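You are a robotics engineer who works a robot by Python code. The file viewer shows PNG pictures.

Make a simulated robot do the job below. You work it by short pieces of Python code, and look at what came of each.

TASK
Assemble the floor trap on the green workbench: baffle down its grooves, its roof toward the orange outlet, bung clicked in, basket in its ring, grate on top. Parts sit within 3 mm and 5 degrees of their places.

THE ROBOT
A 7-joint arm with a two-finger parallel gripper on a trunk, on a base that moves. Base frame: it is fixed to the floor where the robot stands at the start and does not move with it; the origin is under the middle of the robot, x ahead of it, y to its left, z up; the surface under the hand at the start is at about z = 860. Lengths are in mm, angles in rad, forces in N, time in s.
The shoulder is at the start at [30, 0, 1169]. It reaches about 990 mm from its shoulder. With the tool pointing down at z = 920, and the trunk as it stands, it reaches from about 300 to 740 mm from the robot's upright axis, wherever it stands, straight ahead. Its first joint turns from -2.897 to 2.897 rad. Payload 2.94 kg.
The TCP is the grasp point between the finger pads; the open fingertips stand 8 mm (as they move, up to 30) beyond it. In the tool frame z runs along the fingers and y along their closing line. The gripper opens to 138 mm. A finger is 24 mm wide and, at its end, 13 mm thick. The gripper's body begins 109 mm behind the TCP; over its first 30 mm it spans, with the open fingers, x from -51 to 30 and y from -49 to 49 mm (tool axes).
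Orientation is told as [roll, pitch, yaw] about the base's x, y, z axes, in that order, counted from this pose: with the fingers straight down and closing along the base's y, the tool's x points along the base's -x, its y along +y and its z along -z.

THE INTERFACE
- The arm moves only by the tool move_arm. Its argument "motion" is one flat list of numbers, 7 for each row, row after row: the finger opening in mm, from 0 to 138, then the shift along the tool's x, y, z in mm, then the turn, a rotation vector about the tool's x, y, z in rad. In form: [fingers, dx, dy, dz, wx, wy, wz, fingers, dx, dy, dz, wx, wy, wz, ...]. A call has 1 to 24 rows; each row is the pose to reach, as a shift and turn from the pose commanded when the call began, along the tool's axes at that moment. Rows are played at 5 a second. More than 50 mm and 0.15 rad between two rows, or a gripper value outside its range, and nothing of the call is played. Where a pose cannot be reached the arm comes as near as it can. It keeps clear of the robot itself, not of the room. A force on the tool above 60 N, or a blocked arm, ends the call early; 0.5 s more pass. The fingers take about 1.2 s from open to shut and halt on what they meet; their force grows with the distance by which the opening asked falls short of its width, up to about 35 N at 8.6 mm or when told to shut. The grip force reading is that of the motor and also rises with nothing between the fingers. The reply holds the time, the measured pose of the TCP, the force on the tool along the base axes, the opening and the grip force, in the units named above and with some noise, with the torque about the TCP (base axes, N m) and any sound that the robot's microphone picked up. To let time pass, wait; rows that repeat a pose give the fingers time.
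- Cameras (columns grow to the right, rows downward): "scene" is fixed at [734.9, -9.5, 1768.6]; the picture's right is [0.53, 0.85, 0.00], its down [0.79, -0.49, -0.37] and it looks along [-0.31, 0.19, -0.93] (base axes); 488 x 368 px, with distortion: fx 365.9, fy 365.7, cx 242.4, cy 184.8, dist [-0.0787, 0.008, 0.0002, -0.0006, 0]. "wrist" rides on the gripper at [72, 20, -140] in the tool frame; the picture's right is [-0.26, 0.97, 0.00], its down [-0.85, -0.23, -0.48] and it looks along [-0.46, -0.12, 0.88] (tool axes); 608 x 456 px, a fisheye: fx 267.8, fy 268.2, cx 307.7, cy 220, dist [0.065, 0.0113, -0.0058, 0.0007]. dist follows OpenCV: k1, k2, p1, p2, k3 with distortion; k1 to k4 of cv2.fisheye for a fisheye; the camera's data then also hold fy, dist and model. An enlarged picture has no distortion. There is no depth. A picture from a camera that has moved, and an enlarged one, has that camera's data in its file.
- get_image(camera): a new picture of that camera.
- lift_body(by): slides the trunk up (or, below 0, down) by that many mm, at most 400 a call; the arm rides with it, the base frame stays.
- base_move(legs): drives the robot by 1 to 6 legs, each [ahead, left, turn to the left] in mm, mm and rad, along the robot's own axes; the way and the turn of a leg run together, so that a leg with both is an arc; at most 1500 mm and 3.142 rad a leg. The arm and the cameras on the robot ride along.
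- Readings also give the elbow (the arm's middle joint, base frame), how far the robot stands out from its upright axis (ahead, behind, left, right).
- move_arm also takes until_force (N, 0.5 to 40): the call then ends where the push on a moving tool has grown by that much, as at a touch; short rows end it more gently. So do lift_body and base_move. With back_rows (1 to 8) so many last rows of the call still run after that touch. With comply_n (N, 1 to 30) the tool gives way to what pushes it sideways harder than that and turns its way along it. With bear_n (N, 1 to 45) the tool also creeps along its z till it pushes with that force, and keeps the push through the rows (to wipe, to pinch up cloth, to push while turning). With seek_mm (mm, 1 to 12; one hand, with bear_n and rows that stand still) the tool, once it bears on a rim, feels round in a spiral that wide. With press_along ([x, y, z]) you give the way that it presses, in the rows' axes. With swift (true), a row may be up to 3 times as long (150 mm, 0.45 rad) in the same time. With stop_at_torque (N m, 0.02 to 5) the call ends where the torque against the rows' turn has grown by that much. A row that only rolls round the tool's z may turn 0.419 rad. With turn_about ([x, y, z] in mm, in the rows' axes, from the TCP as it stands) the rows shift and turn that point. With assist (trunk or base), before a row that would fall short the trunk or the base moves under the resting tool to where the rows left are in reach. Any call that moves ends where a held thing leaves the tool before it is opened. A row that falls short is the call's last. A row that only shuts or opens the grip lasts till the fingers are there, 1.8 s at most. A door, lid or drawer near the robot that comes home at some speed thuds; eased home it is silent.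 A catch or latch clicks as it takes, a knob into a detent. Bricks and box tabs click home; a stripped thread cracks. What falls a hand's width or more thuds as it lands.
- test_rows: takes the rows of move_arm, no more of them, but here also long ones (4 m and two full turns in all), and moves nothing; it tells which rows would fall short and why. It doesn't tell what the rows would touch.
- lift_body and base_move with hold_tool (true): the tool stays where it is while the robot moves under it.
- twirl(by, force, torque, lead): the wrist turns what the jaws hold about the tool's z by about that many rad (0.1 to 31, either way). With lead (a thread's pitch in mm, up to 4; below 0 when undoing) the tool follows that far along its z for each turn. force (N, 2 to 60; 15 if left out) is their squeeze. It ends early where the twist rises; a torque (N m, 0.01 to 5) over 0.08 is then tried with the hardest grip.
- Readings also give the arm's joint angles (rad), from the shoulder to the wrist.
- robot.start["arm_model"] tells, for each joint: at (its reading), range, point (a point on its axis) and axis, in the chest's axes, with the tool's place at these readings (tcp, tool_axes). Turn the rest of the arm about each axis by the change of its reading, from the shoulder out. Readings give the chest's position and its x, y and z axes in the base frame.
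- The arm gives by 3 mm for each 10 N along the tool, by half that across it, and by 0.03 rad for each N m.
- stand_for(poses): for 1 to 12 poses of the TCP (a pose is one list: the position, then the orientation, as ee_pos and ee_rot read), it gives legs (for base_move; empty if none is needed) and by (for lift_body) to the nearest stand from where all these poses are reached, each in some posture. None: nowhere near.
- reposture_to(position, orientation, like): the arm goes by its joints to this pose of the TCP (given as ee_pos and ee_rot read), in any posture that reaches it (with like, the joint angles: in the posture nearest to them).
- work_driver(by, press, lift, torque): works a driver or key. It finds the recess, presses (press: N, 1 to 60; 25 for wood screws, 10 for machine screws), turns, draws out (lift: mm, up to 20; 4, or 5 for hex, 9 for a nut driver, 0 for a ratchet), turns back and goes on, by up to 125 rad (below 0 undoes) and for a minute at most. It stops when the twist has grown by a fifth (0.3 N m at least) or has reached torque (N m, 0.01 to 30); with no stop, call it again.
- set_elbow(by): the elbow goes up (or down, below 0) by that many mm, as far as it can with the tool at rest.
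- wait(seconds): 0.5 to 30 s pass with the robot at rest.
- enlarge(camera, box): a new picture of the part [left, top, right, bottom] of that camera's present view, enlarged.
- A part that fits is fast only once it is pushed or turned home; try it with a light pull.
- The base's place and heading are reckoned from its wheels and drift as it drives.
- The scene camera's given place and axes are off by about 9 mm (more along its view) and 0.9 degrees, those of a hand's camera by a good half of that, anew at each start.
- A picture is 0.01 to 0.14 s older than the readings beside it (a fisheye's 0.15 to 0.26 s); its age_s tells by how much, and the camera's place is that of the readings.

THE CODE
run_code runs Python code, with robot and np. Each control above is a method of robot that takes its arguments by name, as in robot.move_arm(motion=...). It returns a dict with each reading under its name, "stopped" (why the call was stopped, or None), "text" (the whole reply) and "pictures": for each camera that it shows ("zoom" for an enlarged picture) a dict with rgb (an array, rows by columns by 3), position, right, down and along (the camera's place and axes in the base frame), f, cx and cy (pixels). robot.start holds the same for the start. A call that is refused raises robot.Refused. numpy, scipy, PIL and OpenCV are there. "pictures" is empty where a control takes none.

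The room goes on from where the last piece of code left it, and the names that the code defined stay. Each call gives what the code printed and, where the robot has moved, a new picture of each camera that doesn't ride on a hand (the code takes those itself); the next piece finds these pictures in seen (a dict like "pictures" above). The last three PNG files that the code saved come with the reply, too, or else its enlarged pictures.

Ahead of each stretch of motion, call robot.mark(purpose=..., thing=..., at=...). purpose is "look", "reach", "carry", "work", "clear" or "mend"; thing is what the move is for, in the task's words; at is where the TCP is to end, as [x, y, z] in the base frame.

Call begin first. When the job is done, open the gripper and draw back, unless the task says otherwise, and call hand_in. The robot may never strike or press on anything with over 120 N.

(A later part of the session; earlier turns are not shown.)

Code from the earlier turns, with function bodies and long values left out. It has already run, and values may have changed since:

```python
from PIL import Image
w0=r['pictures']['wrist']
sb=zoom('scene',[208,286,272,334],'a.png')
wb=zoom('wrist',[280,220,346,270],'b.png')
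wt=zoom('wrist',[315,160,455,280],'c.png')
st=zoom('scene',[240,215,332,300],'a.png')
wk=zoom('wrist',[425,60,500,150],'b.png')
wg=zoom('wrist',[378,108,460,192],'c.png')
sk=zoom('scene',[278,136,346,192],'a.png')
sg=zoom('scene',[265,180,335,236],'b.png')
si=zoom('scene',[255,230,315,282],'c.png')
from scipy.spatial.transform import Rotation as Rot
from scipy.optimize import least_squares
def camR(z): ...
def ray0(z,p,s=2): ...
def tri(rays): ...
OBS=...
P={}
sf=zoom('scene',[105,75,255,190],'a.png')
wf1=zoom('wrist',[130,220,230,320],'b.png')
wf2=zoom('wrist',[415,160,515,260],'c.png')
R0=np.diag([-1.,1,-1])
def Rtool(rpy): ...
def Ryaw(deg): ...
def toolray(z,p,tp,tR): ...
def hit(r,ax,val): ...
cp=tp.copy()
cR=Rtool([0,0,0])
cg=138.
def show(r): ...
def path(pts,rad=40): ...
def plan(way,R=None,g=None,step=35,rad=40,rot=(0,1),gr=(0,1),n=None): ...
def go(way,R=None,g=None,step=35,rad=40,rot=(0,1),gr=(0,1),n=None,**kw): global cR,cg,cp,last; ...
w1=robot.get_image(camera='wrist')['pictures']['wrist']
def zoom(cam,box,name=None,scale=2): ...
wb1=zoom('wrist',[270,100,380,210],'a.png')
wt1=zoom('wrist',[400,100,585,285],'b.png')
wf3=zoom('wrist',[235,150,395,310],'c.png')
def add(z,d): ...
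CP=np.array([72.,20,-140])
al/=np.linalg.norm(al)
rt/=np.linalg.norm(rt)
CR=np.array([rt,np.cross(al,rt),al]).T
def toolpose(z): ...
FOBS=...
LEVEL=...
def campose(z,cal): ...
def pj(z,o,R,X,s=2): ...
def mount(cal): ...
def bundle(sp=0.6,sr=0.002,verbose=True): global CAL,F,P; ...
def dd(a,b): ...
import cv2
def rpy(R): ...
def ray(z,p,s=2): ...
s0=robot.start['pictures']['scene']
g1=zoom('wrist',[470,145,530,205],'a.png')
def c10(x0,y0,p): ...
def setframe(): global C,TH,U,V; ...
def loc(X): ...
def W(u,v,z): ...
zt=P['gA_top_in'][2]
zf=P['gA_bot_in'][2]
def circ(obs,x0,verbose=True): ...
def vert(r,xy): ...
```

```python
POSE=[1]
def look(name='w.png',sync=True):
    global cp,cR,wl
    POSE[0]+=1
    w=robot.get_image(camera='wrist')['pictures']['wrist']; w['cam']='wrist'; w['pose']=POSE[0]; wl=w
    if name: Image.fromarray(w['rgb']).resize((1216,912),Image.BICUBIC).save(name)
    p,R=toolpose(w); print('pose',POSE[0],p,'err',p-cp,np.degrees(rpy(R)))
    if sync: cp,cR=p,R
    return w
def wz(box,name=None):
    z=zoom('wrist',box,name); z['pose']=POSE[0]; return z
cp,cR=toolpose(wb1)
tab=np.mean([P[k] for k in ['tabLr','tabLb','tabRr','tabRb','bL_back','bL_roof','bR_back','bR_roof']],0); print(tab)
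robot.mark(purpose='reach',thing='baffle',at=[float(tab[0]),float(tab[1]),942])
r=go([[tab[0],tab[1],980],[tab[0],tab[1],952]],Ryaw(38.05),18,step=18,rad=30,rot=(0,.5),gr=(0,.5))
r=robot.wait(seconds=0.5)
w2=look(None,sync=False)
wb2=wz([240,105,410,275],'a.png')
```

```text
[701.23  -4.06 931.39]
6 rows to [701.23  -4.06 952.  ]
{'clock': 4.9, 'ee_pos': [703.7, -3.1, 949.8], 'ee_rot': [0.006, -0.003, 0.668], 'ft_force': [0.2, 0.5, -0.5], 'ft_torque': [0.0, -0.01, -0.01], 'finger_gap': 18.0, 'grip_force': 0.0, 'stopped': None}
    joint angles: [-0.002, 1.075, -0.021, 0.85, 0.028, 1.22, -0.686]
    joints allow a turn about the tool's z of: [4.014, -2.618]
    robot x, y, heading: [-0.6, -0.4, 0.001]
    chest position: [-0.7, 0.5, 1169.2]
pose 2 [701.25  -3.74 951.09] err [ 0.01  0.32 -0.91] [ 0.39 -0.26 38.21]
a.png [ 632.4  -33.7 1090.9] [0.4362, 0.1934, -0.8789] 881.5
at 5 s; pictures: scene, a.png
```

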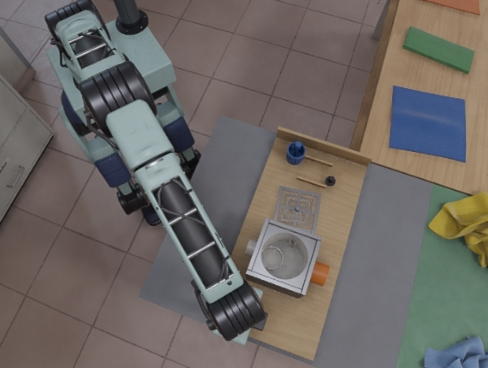

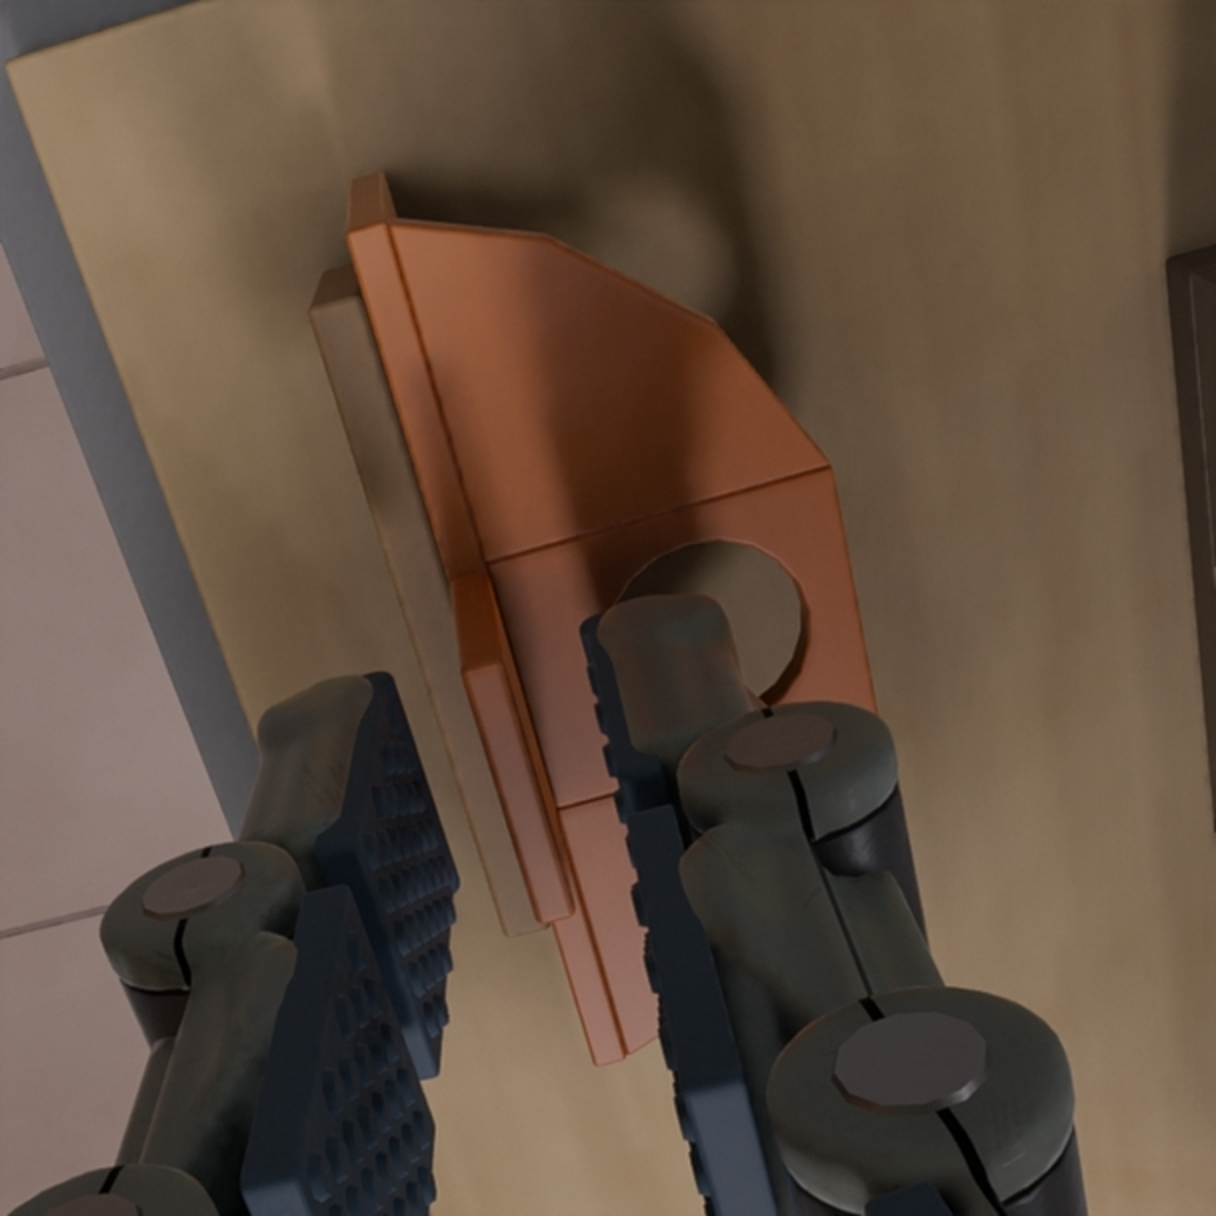

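```python
show(r)
add(wb2,{'bL_back':(346,232),'bL_roof':(390,222),'bR_back':(597,1065),'bR_roof':(627,1056),'roofL':(831,467),'tabLr':(503,660),'tabLb':(464,672),'tabRr':(574,913),'tabRb':(540,923)})
add(wb2,{'bL_bot':(382,171),'board':(6,63)}); add(wb1,{'bL_bot':(303,94)}); add(wb,{'bL_bot':(303,352),'board':(17,449)})
FOBS+=[('tip18',1,-1,wb2,(390,671)),('tip18',-1,-1,wb2,(461,886)),('tip18',1,1,wb2,(580,622)),('kn18',1,-1,wb2,(193,886)),('kn18',1,1,wb2,(781,741))]
bundle(); setframe()
p,R=toolpose(wb2)
for k in ['tabLr','tabLb','tabRr','tabRb','bL_back','bL_roof','bR_back','bR_roof','bL_bot']:
    o,Rc=campose(wb2,CAL); mo,mR=mount(CAL); print(k,mo+mR@Rc.T@(P[k]-o))
```

```text
{'clock': 5.4, 'ee_pos': [703.6, -3.2, 950.1], 'ee_rot': [0.006, -0.003, 0.668], 'ft_force': [-0.4, -0.5, 0.2], 'ft_torque': [-0.02, -0.01, 0.0], 'finger_gap': 18.0, 'grip_force': 0.0, 'stopped': None}
    mean force: [0.09, -0.17, -0.17]
    joint angles: [-0.002, 1.073, -0.021, 0.85, 0.028, 1.22, -0.686]
    robot x, y, heading: [-0.6, -0.4, 0.001]
    chest position: [-0.7, 0.5, 1169.1]
cost 28.104097652188337 n 289 max 1.6142489387798378
s [  0.2  -12.09  -6.74] [-0.19 -0.53  0.05]
w [-3.49 -0.95  1.64] [ 0.04 -0.33  0.35]
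sd w [0.41 2.04 3.67] [0.12 0.14 0.06] mount [  72.97   16.65 -138.11]
0 [ 0.15  0.5  -0.  ] [-0.04 -0.04 -0.03]
1 [ 0.15 -0.31 -0.23] [ 0.08 -0.01 -0.05]
2 [-0.08 -0.13  0.27] [-0.02  0.04  0.04]
bL_back [664.35 -35.9  920.33] [0.75 0.55 4.28] [1.6, 0.9, 0.2, 1.7]
bL_roof [662.05 -32.72 920.52] [0.75 0.55 4.28] [2.6, 1.7, 0.2, 0.9]
bR_back [740.87  23.98 920.34] [0.86 0.6  4.28] [2.4, 1.0, 1.3, 0.3]
bR_roof [738.26  26.56 920.6 ] [0.85 0.6  4.28] [2.1, 0.9, 1.0, 0.4]
roofL [667.16  16.01 918.47] [0.75 0.55 4.27] [1.1, 0.9, 0.8, 1.2]
roofR [689.97  33.66 918.48] [0.78 0.57 4.27] [2.2, 0.3, 1.0]
tabLr [688.99 -10.47 943.87] [0.77 0.54 4.27] [1.1, 1.5, 2.1, 0.7]
tabLb [691.34 -13.37 943.7 ] [0.77 0.54 4.27] [0.1, 0.7, 0.9, 1.5]
tabRr [710.65   6.09 943.56] [0.79 0.55 4.27] [1.6, 0.8, 1.5, 0.2]
tabRb [712.77   3.41 943.8 ] [0.8  0.55 4.27] [1.4, 1.1, 0.7, 0.5]
hole [687.96  12.63 919.2 ] [0.78 0.56 4.29] [0.9, 1.1, 1.8]
T1 [557.35 154.24 988.45] [0.76 0.64 4.24] [1.4, 1.9, 1.1]
T2 [660.84 235.28 988.5 ] [0.82 0.79 4.24] [0.3, 0.9, 0.5]
T3 [741.91 132.13 988.46] [0.85 0.67 4.24] [1.3, 1.0, 0.7]
T4 [638.24  50.82 988.44] [0.73 0.57 4.24] [1.0, 1.7, 2.3]
G1 [481.72 252.86 885.46] [0.86 0.89 4.34] [0.7, 0.3, 0.5]
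G2 [557.53 331.7  885.45] [0.94 1.04 4.34] [0.1, 0.1, 0.3]
G3 [636.31 255.99 885.48] [0.95 0.87 4.34] [1.8, 1.1]
Gk [558.94 254.21 897.63] [0.87 0.89 4.38] [1.3, 0.9]
basket [432.6  332.68 961.8 ] [0.91 1.16 4.41] [1.3, 0.7]
bung [541.7  370.88 911.36] [0.98 1.17 4.4 ] [0.6, 0.4]
r1 [484.85 305.37 894.04] [0.91 1.01 4.37] [0.6, 0.6]
r2 [547.31 354.2  894.08] [0.97 1.11 4.36] [0.4, 1.2, 1.9]
r3 [506.74 406.1  894.04] [1.03 1.26 4.37] [1.2, 0.8]
gA_top_in [626.07 178.51 943.9 ] [0.76 0.76 4.28] [0.1, 0.2]
gA_top_out [636.84 186.54 944.77] [0.77 0.78 4.28] [0.3, 1.0]
gA_bot_in [626.28 178.27 895.04] [0.8  0.83 4.33] [0.5, 1.4]
gA_bot_out [636.65 186.8  894.79] [0.82 0.82 4.32] [0.3, 0.7]
gA_wall_in [621.   184.74 944.67] [0.76 0.77 4.28] [0.1, 0.3]
gA_wall_out [633.01 191.49 944.98] [0.77 0.78 4.28] [0.1, 0.4]
gA_ch_in [629.19 180.86 941.82] [0.77 0.77 4.28] [0.2, 0.7]
gA_ch_out [633.39 184.12 941.63] [0.77 0.79 4.28] [0.3, 1.1]
gA_stop_in [629.33 180.87 912.09] [0.79 0.79 4.3 ] [0.1, 0.3]
gA_stop_out [633.56 184.07 912.17] [0.79 0.79 4.3 ] [0.0, 0.0]
bL_bot [663.22 -34.43 885.62] [0.78 0.59 4.32] [0.5, 1.2, 1.1]
board [668.92 -75.64 882.54] [0.84 0.66 4.36] [0.4, 0.5]
kn18 [ 13.4   22.99 -20.5 ] [0.9  0.43 4.58]
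kn30 [ 13.34  29.07 -19.69] [0.84 0.49 4.54]
knO [ 13.01  84.01 -40.67] [0.61 0.97 4.31]
padO [ 11.7   71.07 -37.25] [0.21 0.55 4.23]
tip18 [12.17  9.22 15.69] [0.27 0.24 4.34]
tip30 [12.14 15.39 16.69] [0.25 0.25 4.34]
tipO [12.1  69.69 -4.77] [0.18 0.47 4.26]
C [649.59 143.12   0.  ] 38.091694398335164
tabLr [13.91  2.23  6.89]
tabLb [13.85 -1.5   7.04]
tabRr [-13.36   1.85   7.34]
tabRb [-13.36  -1.57   7.07]
bL_back [49.11 -2.7  30.22]
bL_roof [48.96  1.23 30.06]
bR_back [-48.05  -2.95  30.7 ]
bR_roof [-47.6    0.7   30.47]
bL_bot [49.27 -1.11 64.95]
at 5 s; pictures: none, as the robot has not moved
```

```python
def grip(g,n=1):
    global cg,last
    r=robot.move_arm(motion=[float(g),0,0,0,0,0,0]*n); cg=g; last=r; show(r); return r
cp,cR=toolpose(wb2)
r=go([[701.0,-3.8,940.5]],Ryaw(38.05),18,n=3,until_force=5)
if not r['stopped']:
    r=grip(0,2)
w3=look(None,sync=False)
wb3=wz([230,105,420,295],'a.png')
```

```text
3 rows to [701.   -3.8 940.5]
{'clock': 6.5, 'ee_pos': [701.2, -3.6, 937.8], 'ee_rot': [-0.004, 0.001, 0.669], 'ft_force': [0.4, 0.1, -0.1], 'ft_torque': [-0.02, 0.04, 0.0], 'finger_gap': 18.0, 'grip_force': 0.0, 'stopped': None}
    joint angles: [-0.009, 1.082, -0.028, 0.867, 0.021, 1.19, -0.679]
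    joints allow a turn about the tool's z of: [4.014, -2.618]
    robot x, y, heading: [-0.6, -0.4, 0.001]
    chest position: [-0.8, 0.5, 1169.2]
{'clock': 7.5, 'ee_pos': [703.6, -4.1, 939.3], 'ee_rot': [-0.012, 0.001, 0.666], 'ft_force': [1.5, -2.8, -0.6], 'ft_torque': [-0.14, -0.08, -0.02], 'finger_gap': 4.2, 'grip_force': 32.6, 'stopped': None}
    mean force: [1.01, -1.19, -0.05]
    joint angles: [-0.01, 1.08, -0.03, 0.871, 0.017, 1.185, -0.675]
    joints allow a turn about the tool's z of: [4.014, -2.618]
    robot x, y, heading: [-0.6, -0.4, 0.001]
    chest position: [-0.5, 0.3, 1169.1]
pose 3 [701.95  -3.53 939.85] err [ 0.95  0.27 -0.65] [-0.54  0.12 38.18]
a.png [ 632.4  -31.1 1079.8] [0.4406, 0.1784, -0.8799] 782.8
at 8 s; pictures: scene, a.png
```

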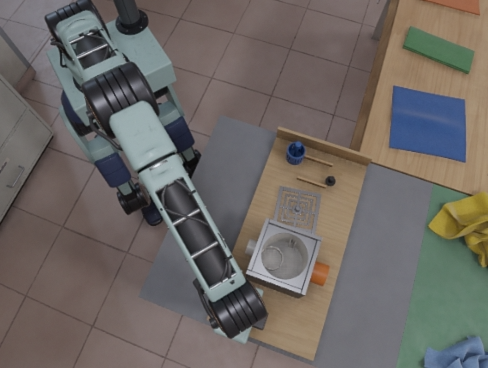

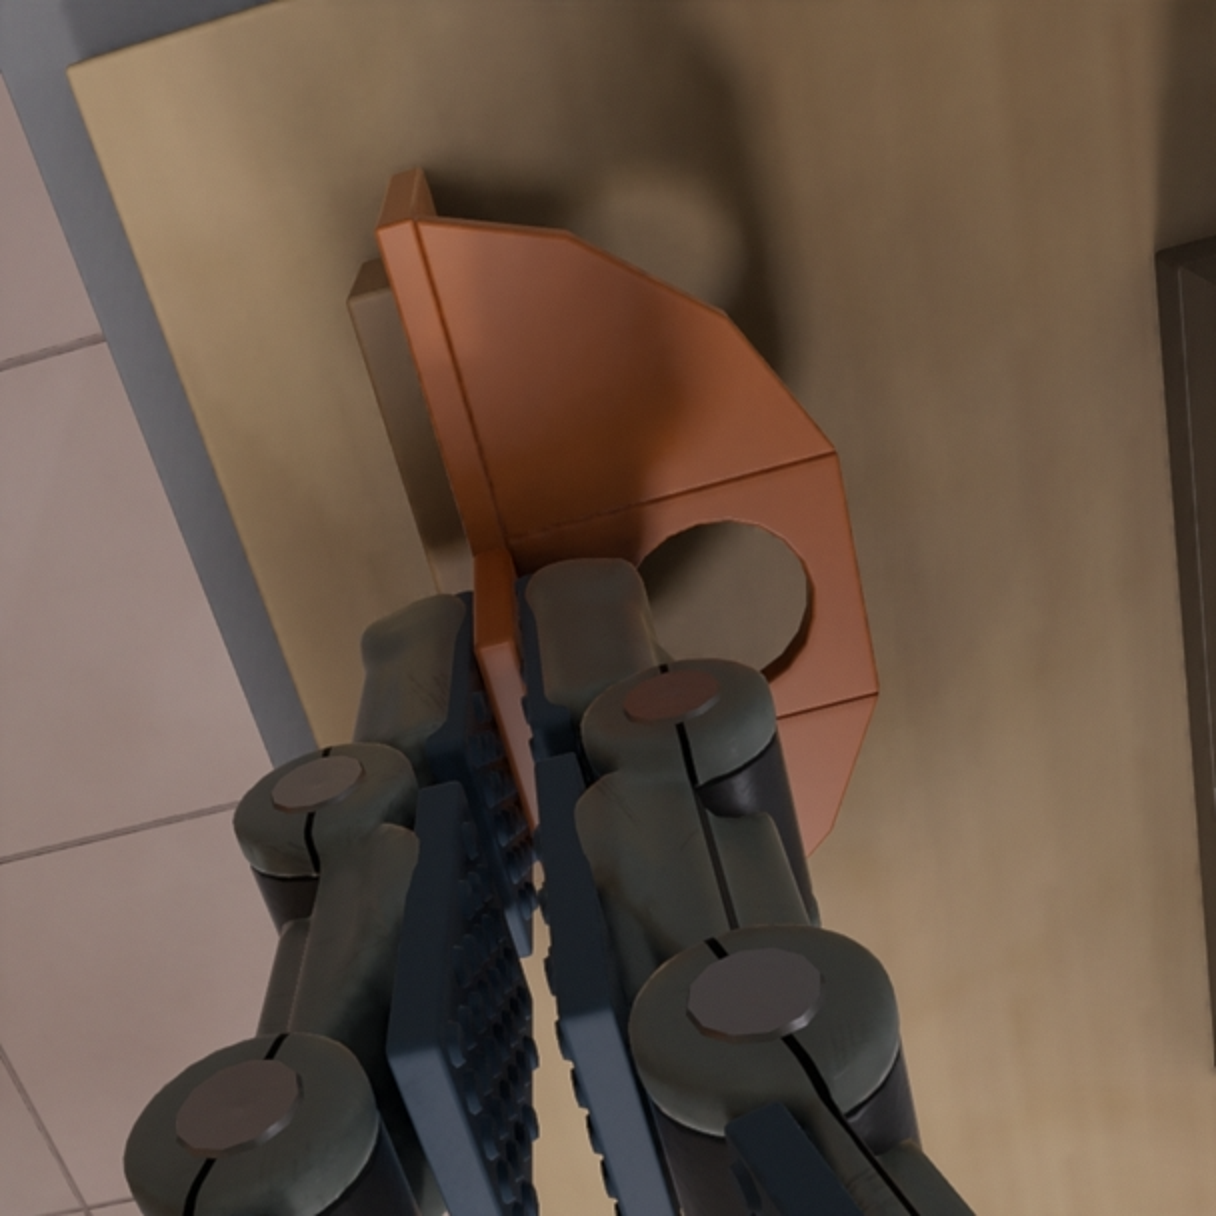

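```python
def L(x): return [float(round(v,1)) for v in x]
robot.mark(purpose='carry',thing='baffle',at=L(W(10,0,967)))
r=go([[cp[0],cp[1],1090],W(4,0,1090),W(4,0,1056)],Ryaw(TH-90),0,step=30,rad=55,rot=(0.17,0.93))
r=robot.wait(seconds=0.5); show(r)
w4=look('w.png',sync=False)
wb4=wz([200,60,430,290],'a.png')
```

```text
20 rows to [ 652.73  145.58 1056.  ]
{'clock': 11.9, 'ee_pos': [652.2, 145.4, 1054.1], 'ee_rot': [-0.001, -0.002, -0.904], 'ft_force': [-0.1, 0.3, -0.9], 'ft_torque': [0.0, 0.0, 0.05], 'finger_gap': 4.2, 'grip_force': 32.3, 'stopped': None}
    joint angles: [-0.361, 0.859, -0.274, 0.984, 0.211, 1.325, 1.031]
    joints allow a turn about the tool's z of: [2.094, -4.363]
    robot x, y, heading: [-0.6, -0.4, 0.001]
    chest position: [-0.7, 0.5, 1169.2]
{'clock': 12.4, 'ee_pos': [652.3, 145.4, 1054.0], 'ee_rot': [-0.001, -0.002, -0.904], 'ft_force': [-0.3, 0.0, -0.7], 'ft_torque': [-0.03, 0.02, 0.0], 'finger_gap': 4.2, 'grip_force': 32.3, 'stopped': None}
    mean force: [0.01, 0.14, -0.51]
    joint angles: [-0.361, 0.859, -0.274, 0.983, 0.211, 1.325, 1.031]
    robot x, y, heading: [-0.6, -0.4, 0.001]
    chest position: [-0.7, 0.5, 1169.2]
pose 4 [ 650.86  145.87 1055.8 ] err [-1.88  0.28 -0.2 ] [ -0.09  -0.13 -51.79]
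a.png [ 622.   215.2 1195.6] [0.1865, -0.4392, -0.8788] 604.6
at 12 s; pictures: scene, w.png, a.png
```

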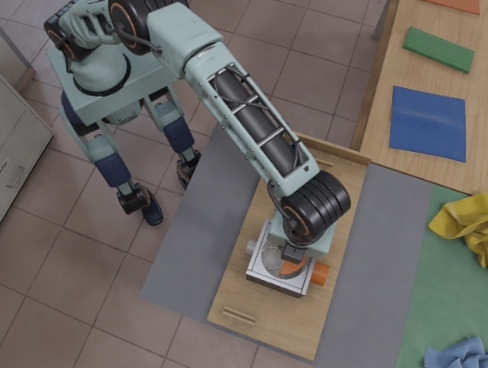

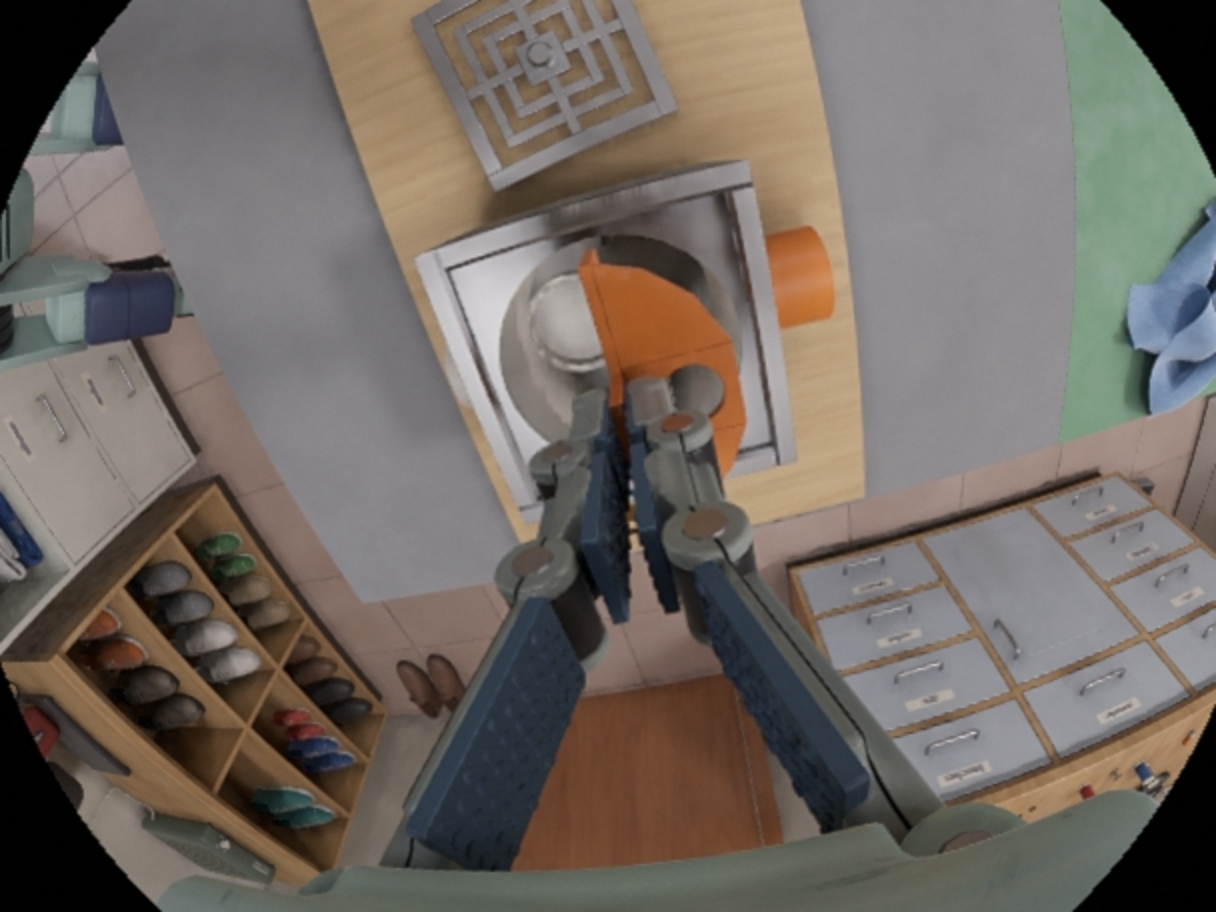

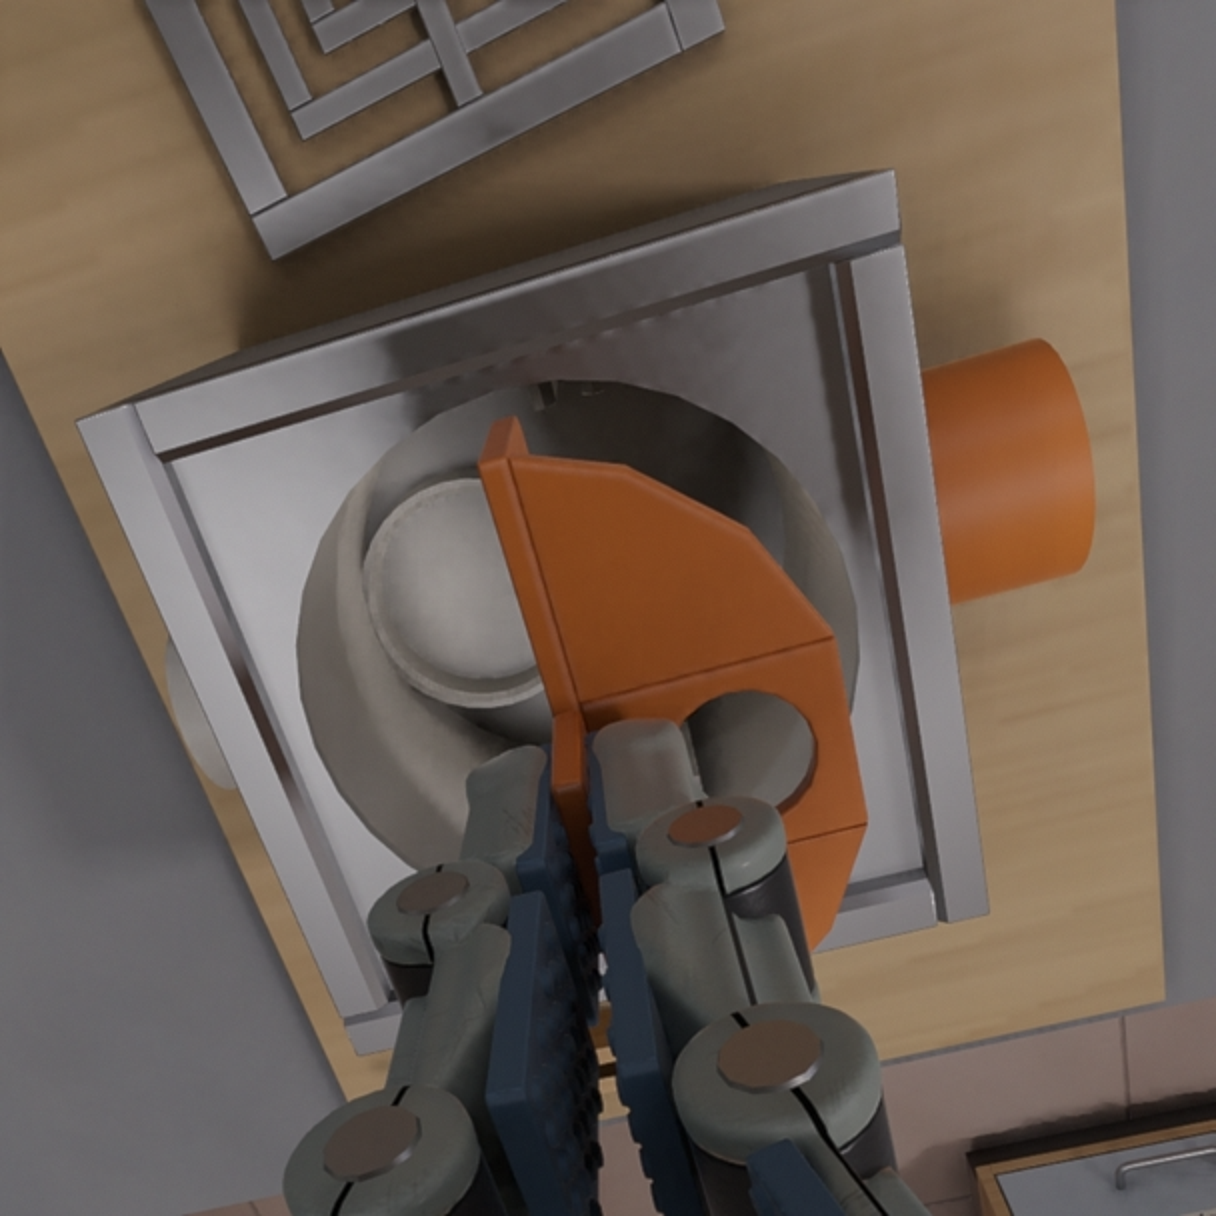

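```python
add(wb4,{'T1':(76,422),'T2':(893,168),'T3':(989,914),'T4':(357,1056),'G3':(724,29),'G4':(273,260)})
add(wg,{'G4':(75,823)})
bundle(verbose=False); setframe()
for k in ['T1','T2','T3','T4','G1','G2','G3','G4','gA_stop_in','gA_stop_out','gA_top_in','board']: print(k,loc(P[k]),[round(float(np.linalg.norm(pj(z,*campose(z,CAL),P[k])-p)),1) for z,p in OBS[k]])
# baffle model: origin wall-top middle; axes a (roof), b (along wall to L), c (up)
bo=np.mean([P[k] for k in ['bL_back','bL_roof','bR_back','bR_roof']],0)
b=P['bL_back']+P['bL_roof']-P['bR_back']-P['bR_roof']; b/=np.linalg.norm(b)
a=(P['roofL']+P['roofR'])/2-bo; a-=b*(a@b); a/=np.linalg.norm(a); BR=np.array([a,b,np.cross(a,b)]).T
BM={k:BR.T@(P[k]-bo) for k in ['bL_back','bL_roof','bR_back','bR_roof','roofL','roofR','tabLr','tabLb','tabRr','tabRb','hole','bL_bot']}
for k in BM: print(k,BM[k])
def pnp(M,obs,x0):
    B=np.array([U,V,[0,0,1]]).T
    def res(x):
        R=B@Rot.from_rotvec(x[3:]).as_matrix(); t=W(*x[:3])
        return np.concatenate([pj(z,*campose(z,CAL),t+R@M[k])-p for z,d in obs for k,p in d.items()])
    s=least_squares(res,np.r_[x0,0,0,0] if len(x0)==3 else x0,x_scale='jac'); x=s.x
    print('pnp',x[:3],np.degrees(x[3:]),'rms',np.sqrt(np.mean(s.fun**2)).round(2)); return x
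x=pnp(BM,[(wb4,{'bL_back':(478,466),'bL_roof':(509,458),'roofL':(834,637),'roofR':(867,825),'tabLr':(582,783),'tabLb':(552,790),'bL_bot':(516,415)})],[4,0,1036])
print('tool',loc(toolpose(wb4)[0]))
Rb=Rot.from_rotvec(x[3:]).as_matrix()
for q in ([0,48.5,-37],[0,-48.5,-37]): print(x[:3]+Rb@q)
bore=circ([(si,[(455,39),(148,360),(814,380),(510,705),(243,124),(720,167),(683,644),(290,634)]),(wt,[(600,464),(801,635),(530,862),(337,680),(700,812)]),(wt1,[(570,403),(761,570),(380,898),(187,745),(640,797)]),(wb4,[(297,660),(570,379),(859,630),(352,822),(400,440),(745,428)])],[650,143,980,52])
ring=circ([(si,[(290,229),(464,398),(305,563),(415,282),(196,262),(415,517),(200,527)]),(wt,[(528,480),(410,573),(480,551)]),(wb4,[(364,590),(470,477),(485,708),(400,674),(398,506)])],[630,130,895,28])
sz4=zoom('scene',[245,225,325,295],'a.png')
```

```text
cost 30.6647534246594 n 309 max 1.6594774357949973
s [  0.95 -11.94  -7.34] [-0.17 -0.56  0.01]
w [-3.6  -0.72  2.02] [ 0.08 -0.29  0.34]
sd w [0.37 2.11 3.8 ] [0.11 0.12 0.06] mount [  72.63   16.44 -137.88]
0 [ 0.23  0.48 -0.34] [-0.05 -0.03 -0.03]
1 [ 0.24 -0.23 -0.27] [ 0.05  0.01 -0.05]
2 [ 0.07 -0.07  0.29] [-0.04  0.06  0.04]
4 [-0.03  0.17  0.73] [ 0.02 -0.02 -0.01]
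C [649.77 143.61   0.  ] 38.10906348578059
T1 [-65.8   65.71 988.27] [1.5, 1.5, 1.0, 0.4]
T2 [ 65.86  65.84 988.29] [0.6, 2.2, 0.2, 1.5]
T3 [ 65.91 -65.78 988.31] [1.9, 0.7, 0.7, 1.0]
T4 [-65.97 -65.77 988.26] [1.3, 1.9, 2.2, 0.3]
G1 [-64.57 189.98 885.52] [0.7, 0.3, 0.5]
G2 [ 43.77 205.32 885.52] [0.1, 0.1, 0.3]
G3 [ 59.07  97.07 885.55] [1.8, 0.9, 0.4]
G4 [-49.11  81.87 884.74] [0.4, 0.3]
gA_stop_in [  7.31  42.23 911.96] [0.1, 0.3]
gA_stop_out [ 12.61  42.15 912.04] [0.0, 0.0]
gA_top_in [  3.3   42.39 943.76] [0.1, 0.2]
board [-119.77 -184.22  882.17] [0.4, 0.6]
bL_back [-1.96 48.54 -0.2 ]
bL_roof [ 1.96 48.4   0.2 ]
bR_back [ -1.82 -48.7   -0.22]
bR_roof [  1.82 -48.23   0.22]
roofL [37.32 14.37  0.  ]
roofR [ 37.2 -14.5  -0. ]
tabLr [ 1.7  13.43 23.56]
tabLb [-2.02 13.36 23.2 ]
tabRr [  1.45 -13.85  23.24]
tabRb [ -1.98 -13.87  23.29]
hole [21.83  0.04 -0.1 ]
bL_bot [  1.73  48.55 -34.77]
pnp [   2.23    0.88 1036.  ] [0.09 0.08 0.11] rms 0.58
tool [   2.25    1.1  1055.8 ]
[  2.08  49.43 999.07]
[  2.27 -47.57 998.93]
circle [649.64 143.4  982.31] loc [ -0.23  -0.09 982.31] r 51.32 rms 0.59
circle [630.53 128.7  906.79] loc [-24.34   0.13 906.79] r 27.86 rms 0.28
a.png [ 734.9   -9.5 1768.6] [-0.3105, 0.1926, -0.9309] 1911.7
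at 12 s; pictures: a.png
```

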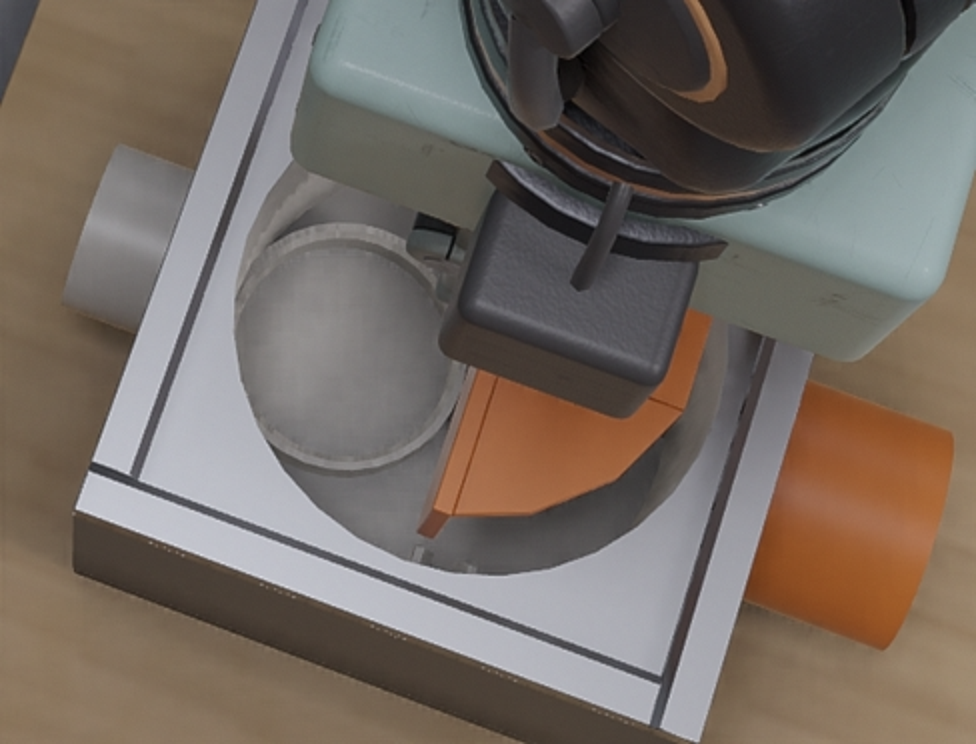

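```python
def D(u,v,z): return U*u+V*v+np.array([0,0,z])
r=go([cp+D(1.5,-0.9,-12),cp+D(2,-0.9,-22),cp+D(7.3,-0.9,-48)],None,0,step=6,rad=6,until_force=5)
w5=look(None,sync=False)
wb5=wz([180,30,450,300],'a.png')
wb5b=wz([270,95,340,165],'b.png')
sz5=zoom('scene',[255,235,315,285],'c.png')
```

```text
11 rows to [ 659.03  149.38 1008.  ]
{'clock': 15.0, 'ee_pos': [659.6, 149.5, 1006.7], 'ee_rot': [-0.001, -0.001, -0.904], 'ft_force': [-0.1, -0.5, -0.7], 'ft_torque': [0.0, -0.03, 0.01], 'finger_gap': 4.2, 'grip_force': 32.3, 'stopped': None}
    joint angles: [-0.358, 0.929, -0.264, 0.993, 0.22, 1.246, 1.031]
    joints allow a turn about the tool's z of: [2.269, -4.363]
    robot x, y, heading: [-0.6, -0.4, 0.001]
    chest position: [-0.6, 0.5, 1169.1]
pose 5 [ 658.85  149.57 1006.21] err [-0.19  0.19 -1.79] [ -0.23  -0.11 -51.87]
a.png [ 630.4  219.1 1146. ] [0.1839, -0.4404, -0.8787] 479.6
b.png [ 630.4  219.1 1146. ] [0.1839, -0.4404, -0.8787] 2092.3
c.png [ 734.9   -9.5 1768.6] [-0.3105, 0.1926, -0.9309] 2679.7
at 15 s; pictures: scene, a.png, b.png, c.png
```

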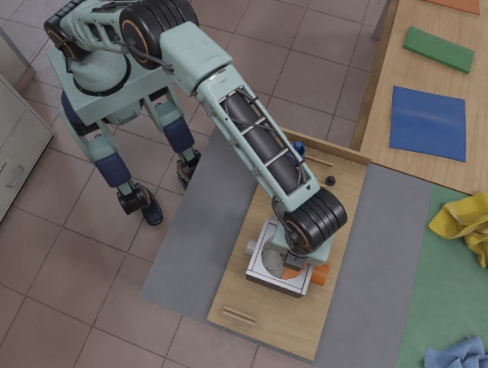

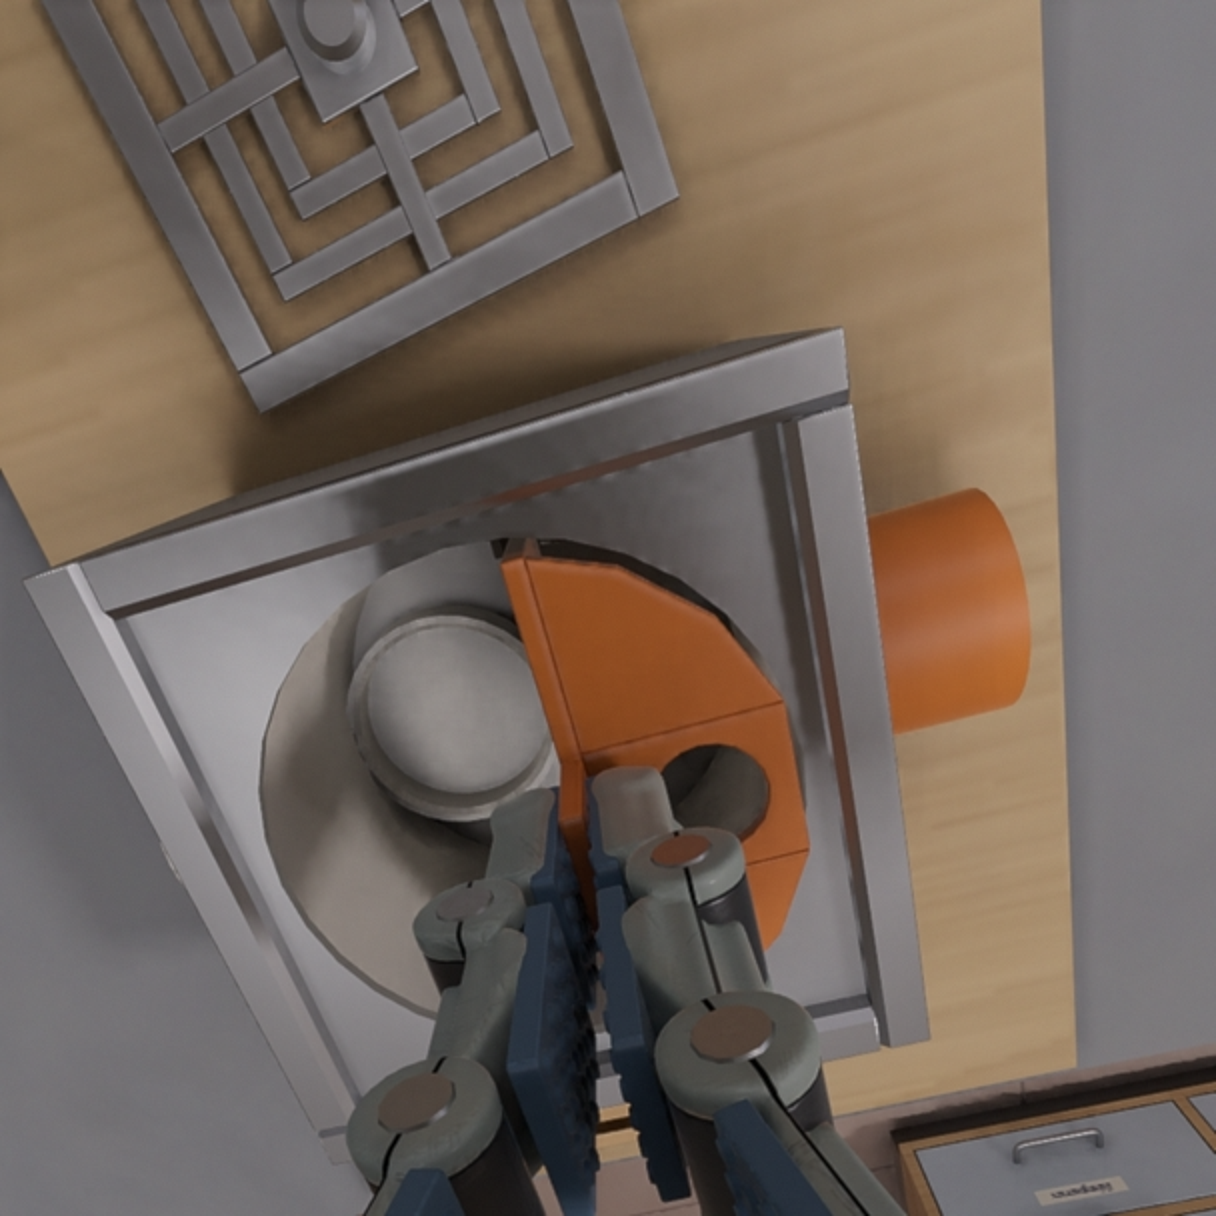

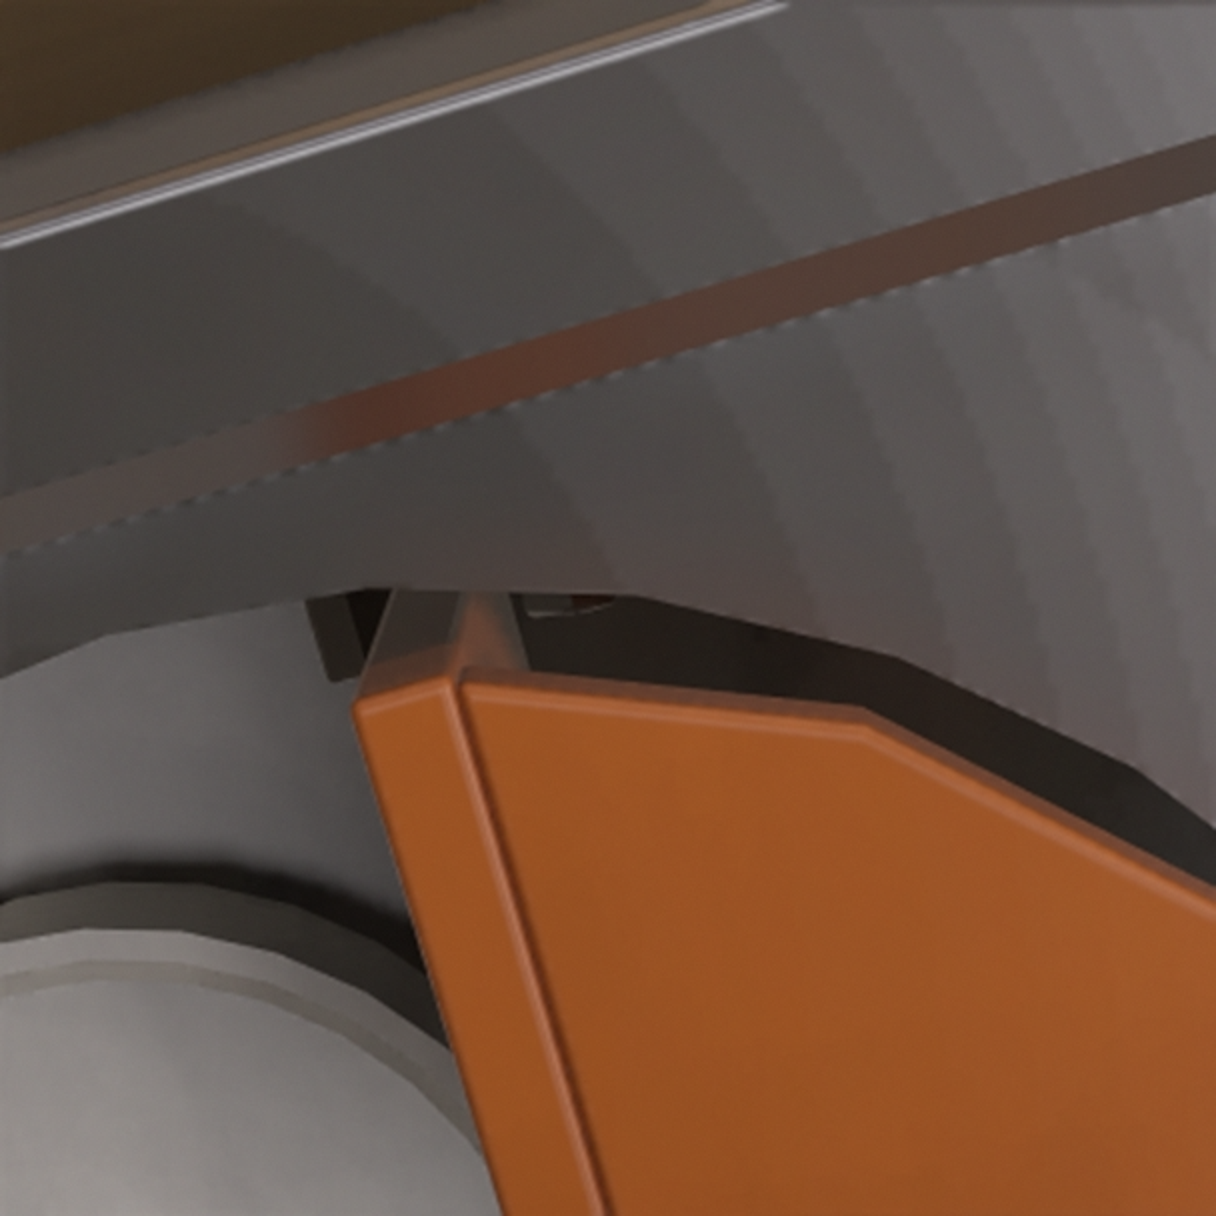

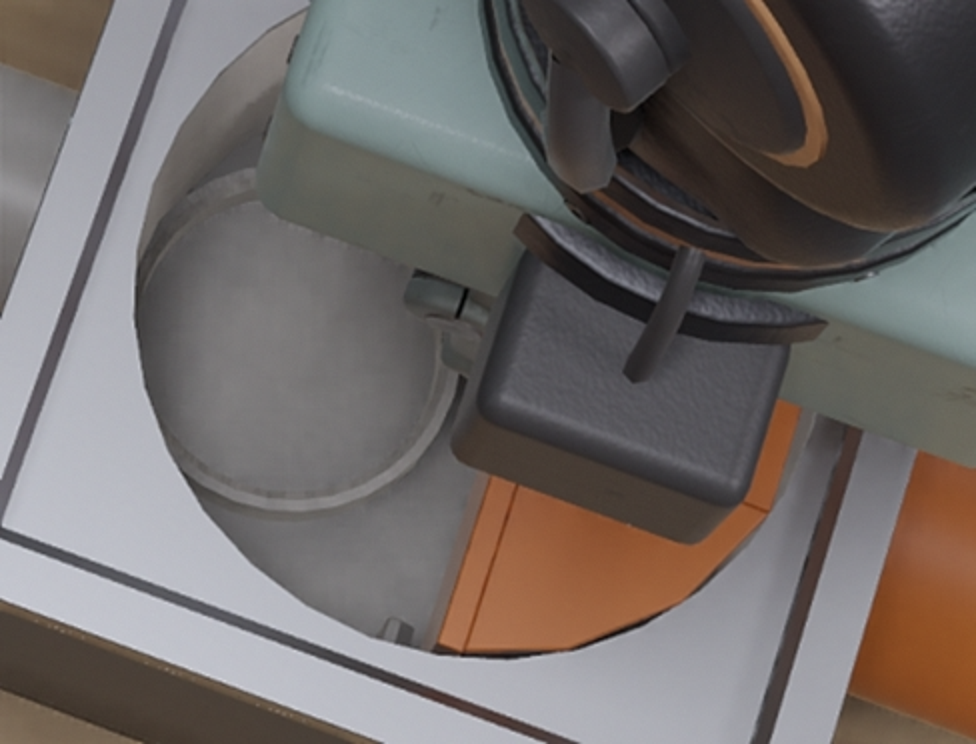

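```python
add(wb5,{'T1':(24,579),'T2':(842,326),'T3':(930,1039),'G3':(679,197),'G4':(261,411)})
bundle(verbose=False); setframe()
x=pnp(BM,[(wb5,{'bL_back':(501,563),'roofL':(783,701),'roofR':(809,850)}),(wb5b,{'bL_back':(353,708),'bL_roof':(457,674)}),(sz5,{'bR_back':(438,647),'bR_roof':(464,654),'roofR':(768,512)})],[10,0,986])
print(loc(toolpose(wb5)[0]))
Rb=Rot.from_rotvec(x[3:]).as_matrix()
for q in ([0,48.5,-37],[0,-48.5,-37]): print(x[:3]+Rb@q)
```

```text
cost 35.761342089551924 n 325 max 2.909448490809097
s [  1.38 -11.94  -7.36] [-0.17 -0.59  0.04]
w [-3.51 -0.74  1.96] [ 0.1  -0.32  0.33]
sd w [0.37 2.1  3.78] [0.1  0.12 0.06] mount [  72.64   16.54 -137.92]
0 [ 0.36  0.33 -0.28] [-0.06 -0.04 -0.04]
1 [ 0.22 -0.42  0.02] [ 0.06  0.01 -0.05]
2 [ 0.01 -0.29  0.55] [-0.02  0.06  0.04]
4 [-0.03 -0.05  1.22] [ 0.02 -0.03  0.  ]
5 [ 0.07  1.06 -1.75] [-0.    0.04 -0.04]
C [649.66 143.63   0.  ] 38.08541961149931
pnp [ 11.01  -1.26 986.1 ] [-0.42 -2.56  0.24] rms 2.29
[  10.89   -0.99 1006.21]
[ 12.46  46.97 948.77]
[ 12.86 -50.03 949.5 ]
at 15 s; pictures: none, as the robot has not moved
```

```python
B=np.array([U,V,[0,0,1]]).T
x4=pnp(BM,[(wb4,{'bL_back':(478,466),'bL_roof':(509,458),'roofL':(834,637),'roofR':(867,825),'tabLr':(582,783),'tabLb':(552,790),'bL_bot':(516,415)})],[4,0,1036])
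o,Rc=campose(wb4,CAL); tB=Rc.T@(W(*x4[:3])-o); RB=Rc.T@B@Rot.from_rotvec(x4[3:]).as_matrix()
def bpose(z):
    o,Rc=campose(z,CAL); return o+Rc@tB,Rc@RB
t,R=bpose(wb5); print(loc(t),np.degrees(Rot.from_matrix(B.T@R).as_rotvec()))
for k in ['bL_back','bL_roof','roofL','roofR','bR_back','bR_roof']:
    print(k,[pj(z,*campose(z,CAL),t+R@BM[k]) for z in (wb5,wb5b,sz5)])
for q in ([0,48.5,-37],[0,-48.5,-37]): print(loc(t+R@q))
for p in [(438,647),(464,654),(768,512)]: print(loc(hit(ray(sz5,p),2,986.5)))
print('gB rail',loc(hit(ray(sz5,(390,617)),2,944)), 'gA', loc(hit(ray(wb5b,(333,681)),2,895)),loc(hit(ray(wb5b,(528,617)),2,941.5)))
```

```text
pnp [   2.26    0.86 1035.49] [0.11 0.11 0.11] rms 0.58
[ 11.18  -0.85 989.06] [0.11 0.22 0.11]
bL_back [array([500.62, 564.88]), array([351.92, 707.24]), array([641.59,  16.89])]
bL_roof [array([524.48, 559.29]), array([456.03, 682.86]), array([666.71,  25.96])]
roofL [array([783.39, 702.19]), array([1585.56, 1306.27]), array([829.13, 322.02])]
roofR [array([809.09, 849.52]), array([1697.68, 1949.04]), array([771.79, 509.48])]
bR_back [array([ 644.84, 1038.95]), array([ 981.1 , 2775.41]), array([442.45, 641.92])]
bR_roof [array([ 661.83, 1034.7 ]), array([1055.21, 2756.9 ]), array([467.84, 647.31])]
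[ 10.95  47.72 952.16]
[ 11.14 -49.28 951.96]
[  9.19 -50.13 986.5 ]
[ 13.01 -49.78 986.5 ]
[ 48.24 -15.36 986.5 ]
gB rail [  3.   -42.28 944.  ] gA [ -2.75  34.94 895.  ] [ 12.59  42.09 941.5 ]
at 15 s; pictures: none, as the robot has not moved
```

```python
r=go([cp+D(-1.1,0.9,-3),cp+D(-1.1,0.9,-43)],None,0,step=4,rad=2,until_force=6)
r=robot.wait(seconds=0.5); show(r)
w6=look(None,sync=False)
wb6=wz([150,0,480,330],'a.png')
sz6=zoom('scene',[255,235,315,285],'c.png')
t,R=bpose(wb6); print(loc(t),np.degrees(Rot.from_matrix(B.T@R).as_rotvec()))
```

```text
15 rows to [657.61 149.41 965.  ]
{'clock': 18.5, 'ee_pos': [656.8, 150.2, 968.4], 'ee_rot': [0.0, -0.001, -0.904], 'ft_force': [-0.9, -0.9, 1.6], 'ft_torque': [0.06, 0.02, 0.02], 'finger_gap': 4.2, 'grip_force': 32.8, 'stopped': "stopped in row 15: the force on the tool changed by as much as was asked; the commanded pose now lies on the row's line, as far along as the tool got"}
    joint angles: [-0.377, 0.963, -0.291, 1.042, 0.258, 1.169, 1.009]
    joints allow a turn about the tool's z of: [2.269, -4.538]
    robot x, y, heading: [-0.6, -0.4, 0.001]
    chest position: [-0.9, 0.2, 1168.3]
    stopped in row 15: the force on the tool changed by as much as was asked; the commanded pose now lies on the row's line, as far along as the tool got
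{'clock': 19.0, 'ee_pos': [657.7, 151.6, 968.5], 'ee_rot': [0.0, -0.004, -0.905], 'ft_force': [1.5, -0.6, -0.5], 'ft_torque': [0.05, -0.04, -0.01], 'finger_gap': 4.2, 'grip_force': 32.4, 'stopped': None}
    mean force: [0.59, -0.02, 0.51]
    joint angles: [-0.379, 0.962, -0.291, 1.047, 0.258, 1.166, 1.011]
    robot x, y, heading: [-0.6, -0.4, 0.001]
    chest position: [-0.8, 0.2, 1168.3]
pose 6 [655.5  150.25 969.51] err [-1.3   0.05  1.11] [ -0.1   -0.13 -51.98]
a.png [ 626.9  219.7 1109.3] [0.1849, -0.44, -0.8788] 352.0
c.png [ 734.9   -9.5 1768.6] [-0.3105, 0.1926, -0.9309] 2679.7
[  8.86   1.88 950.31] [ 0.09  0.11 -0.06]
at 19 s; pictures: scene, a.png, c.png
```

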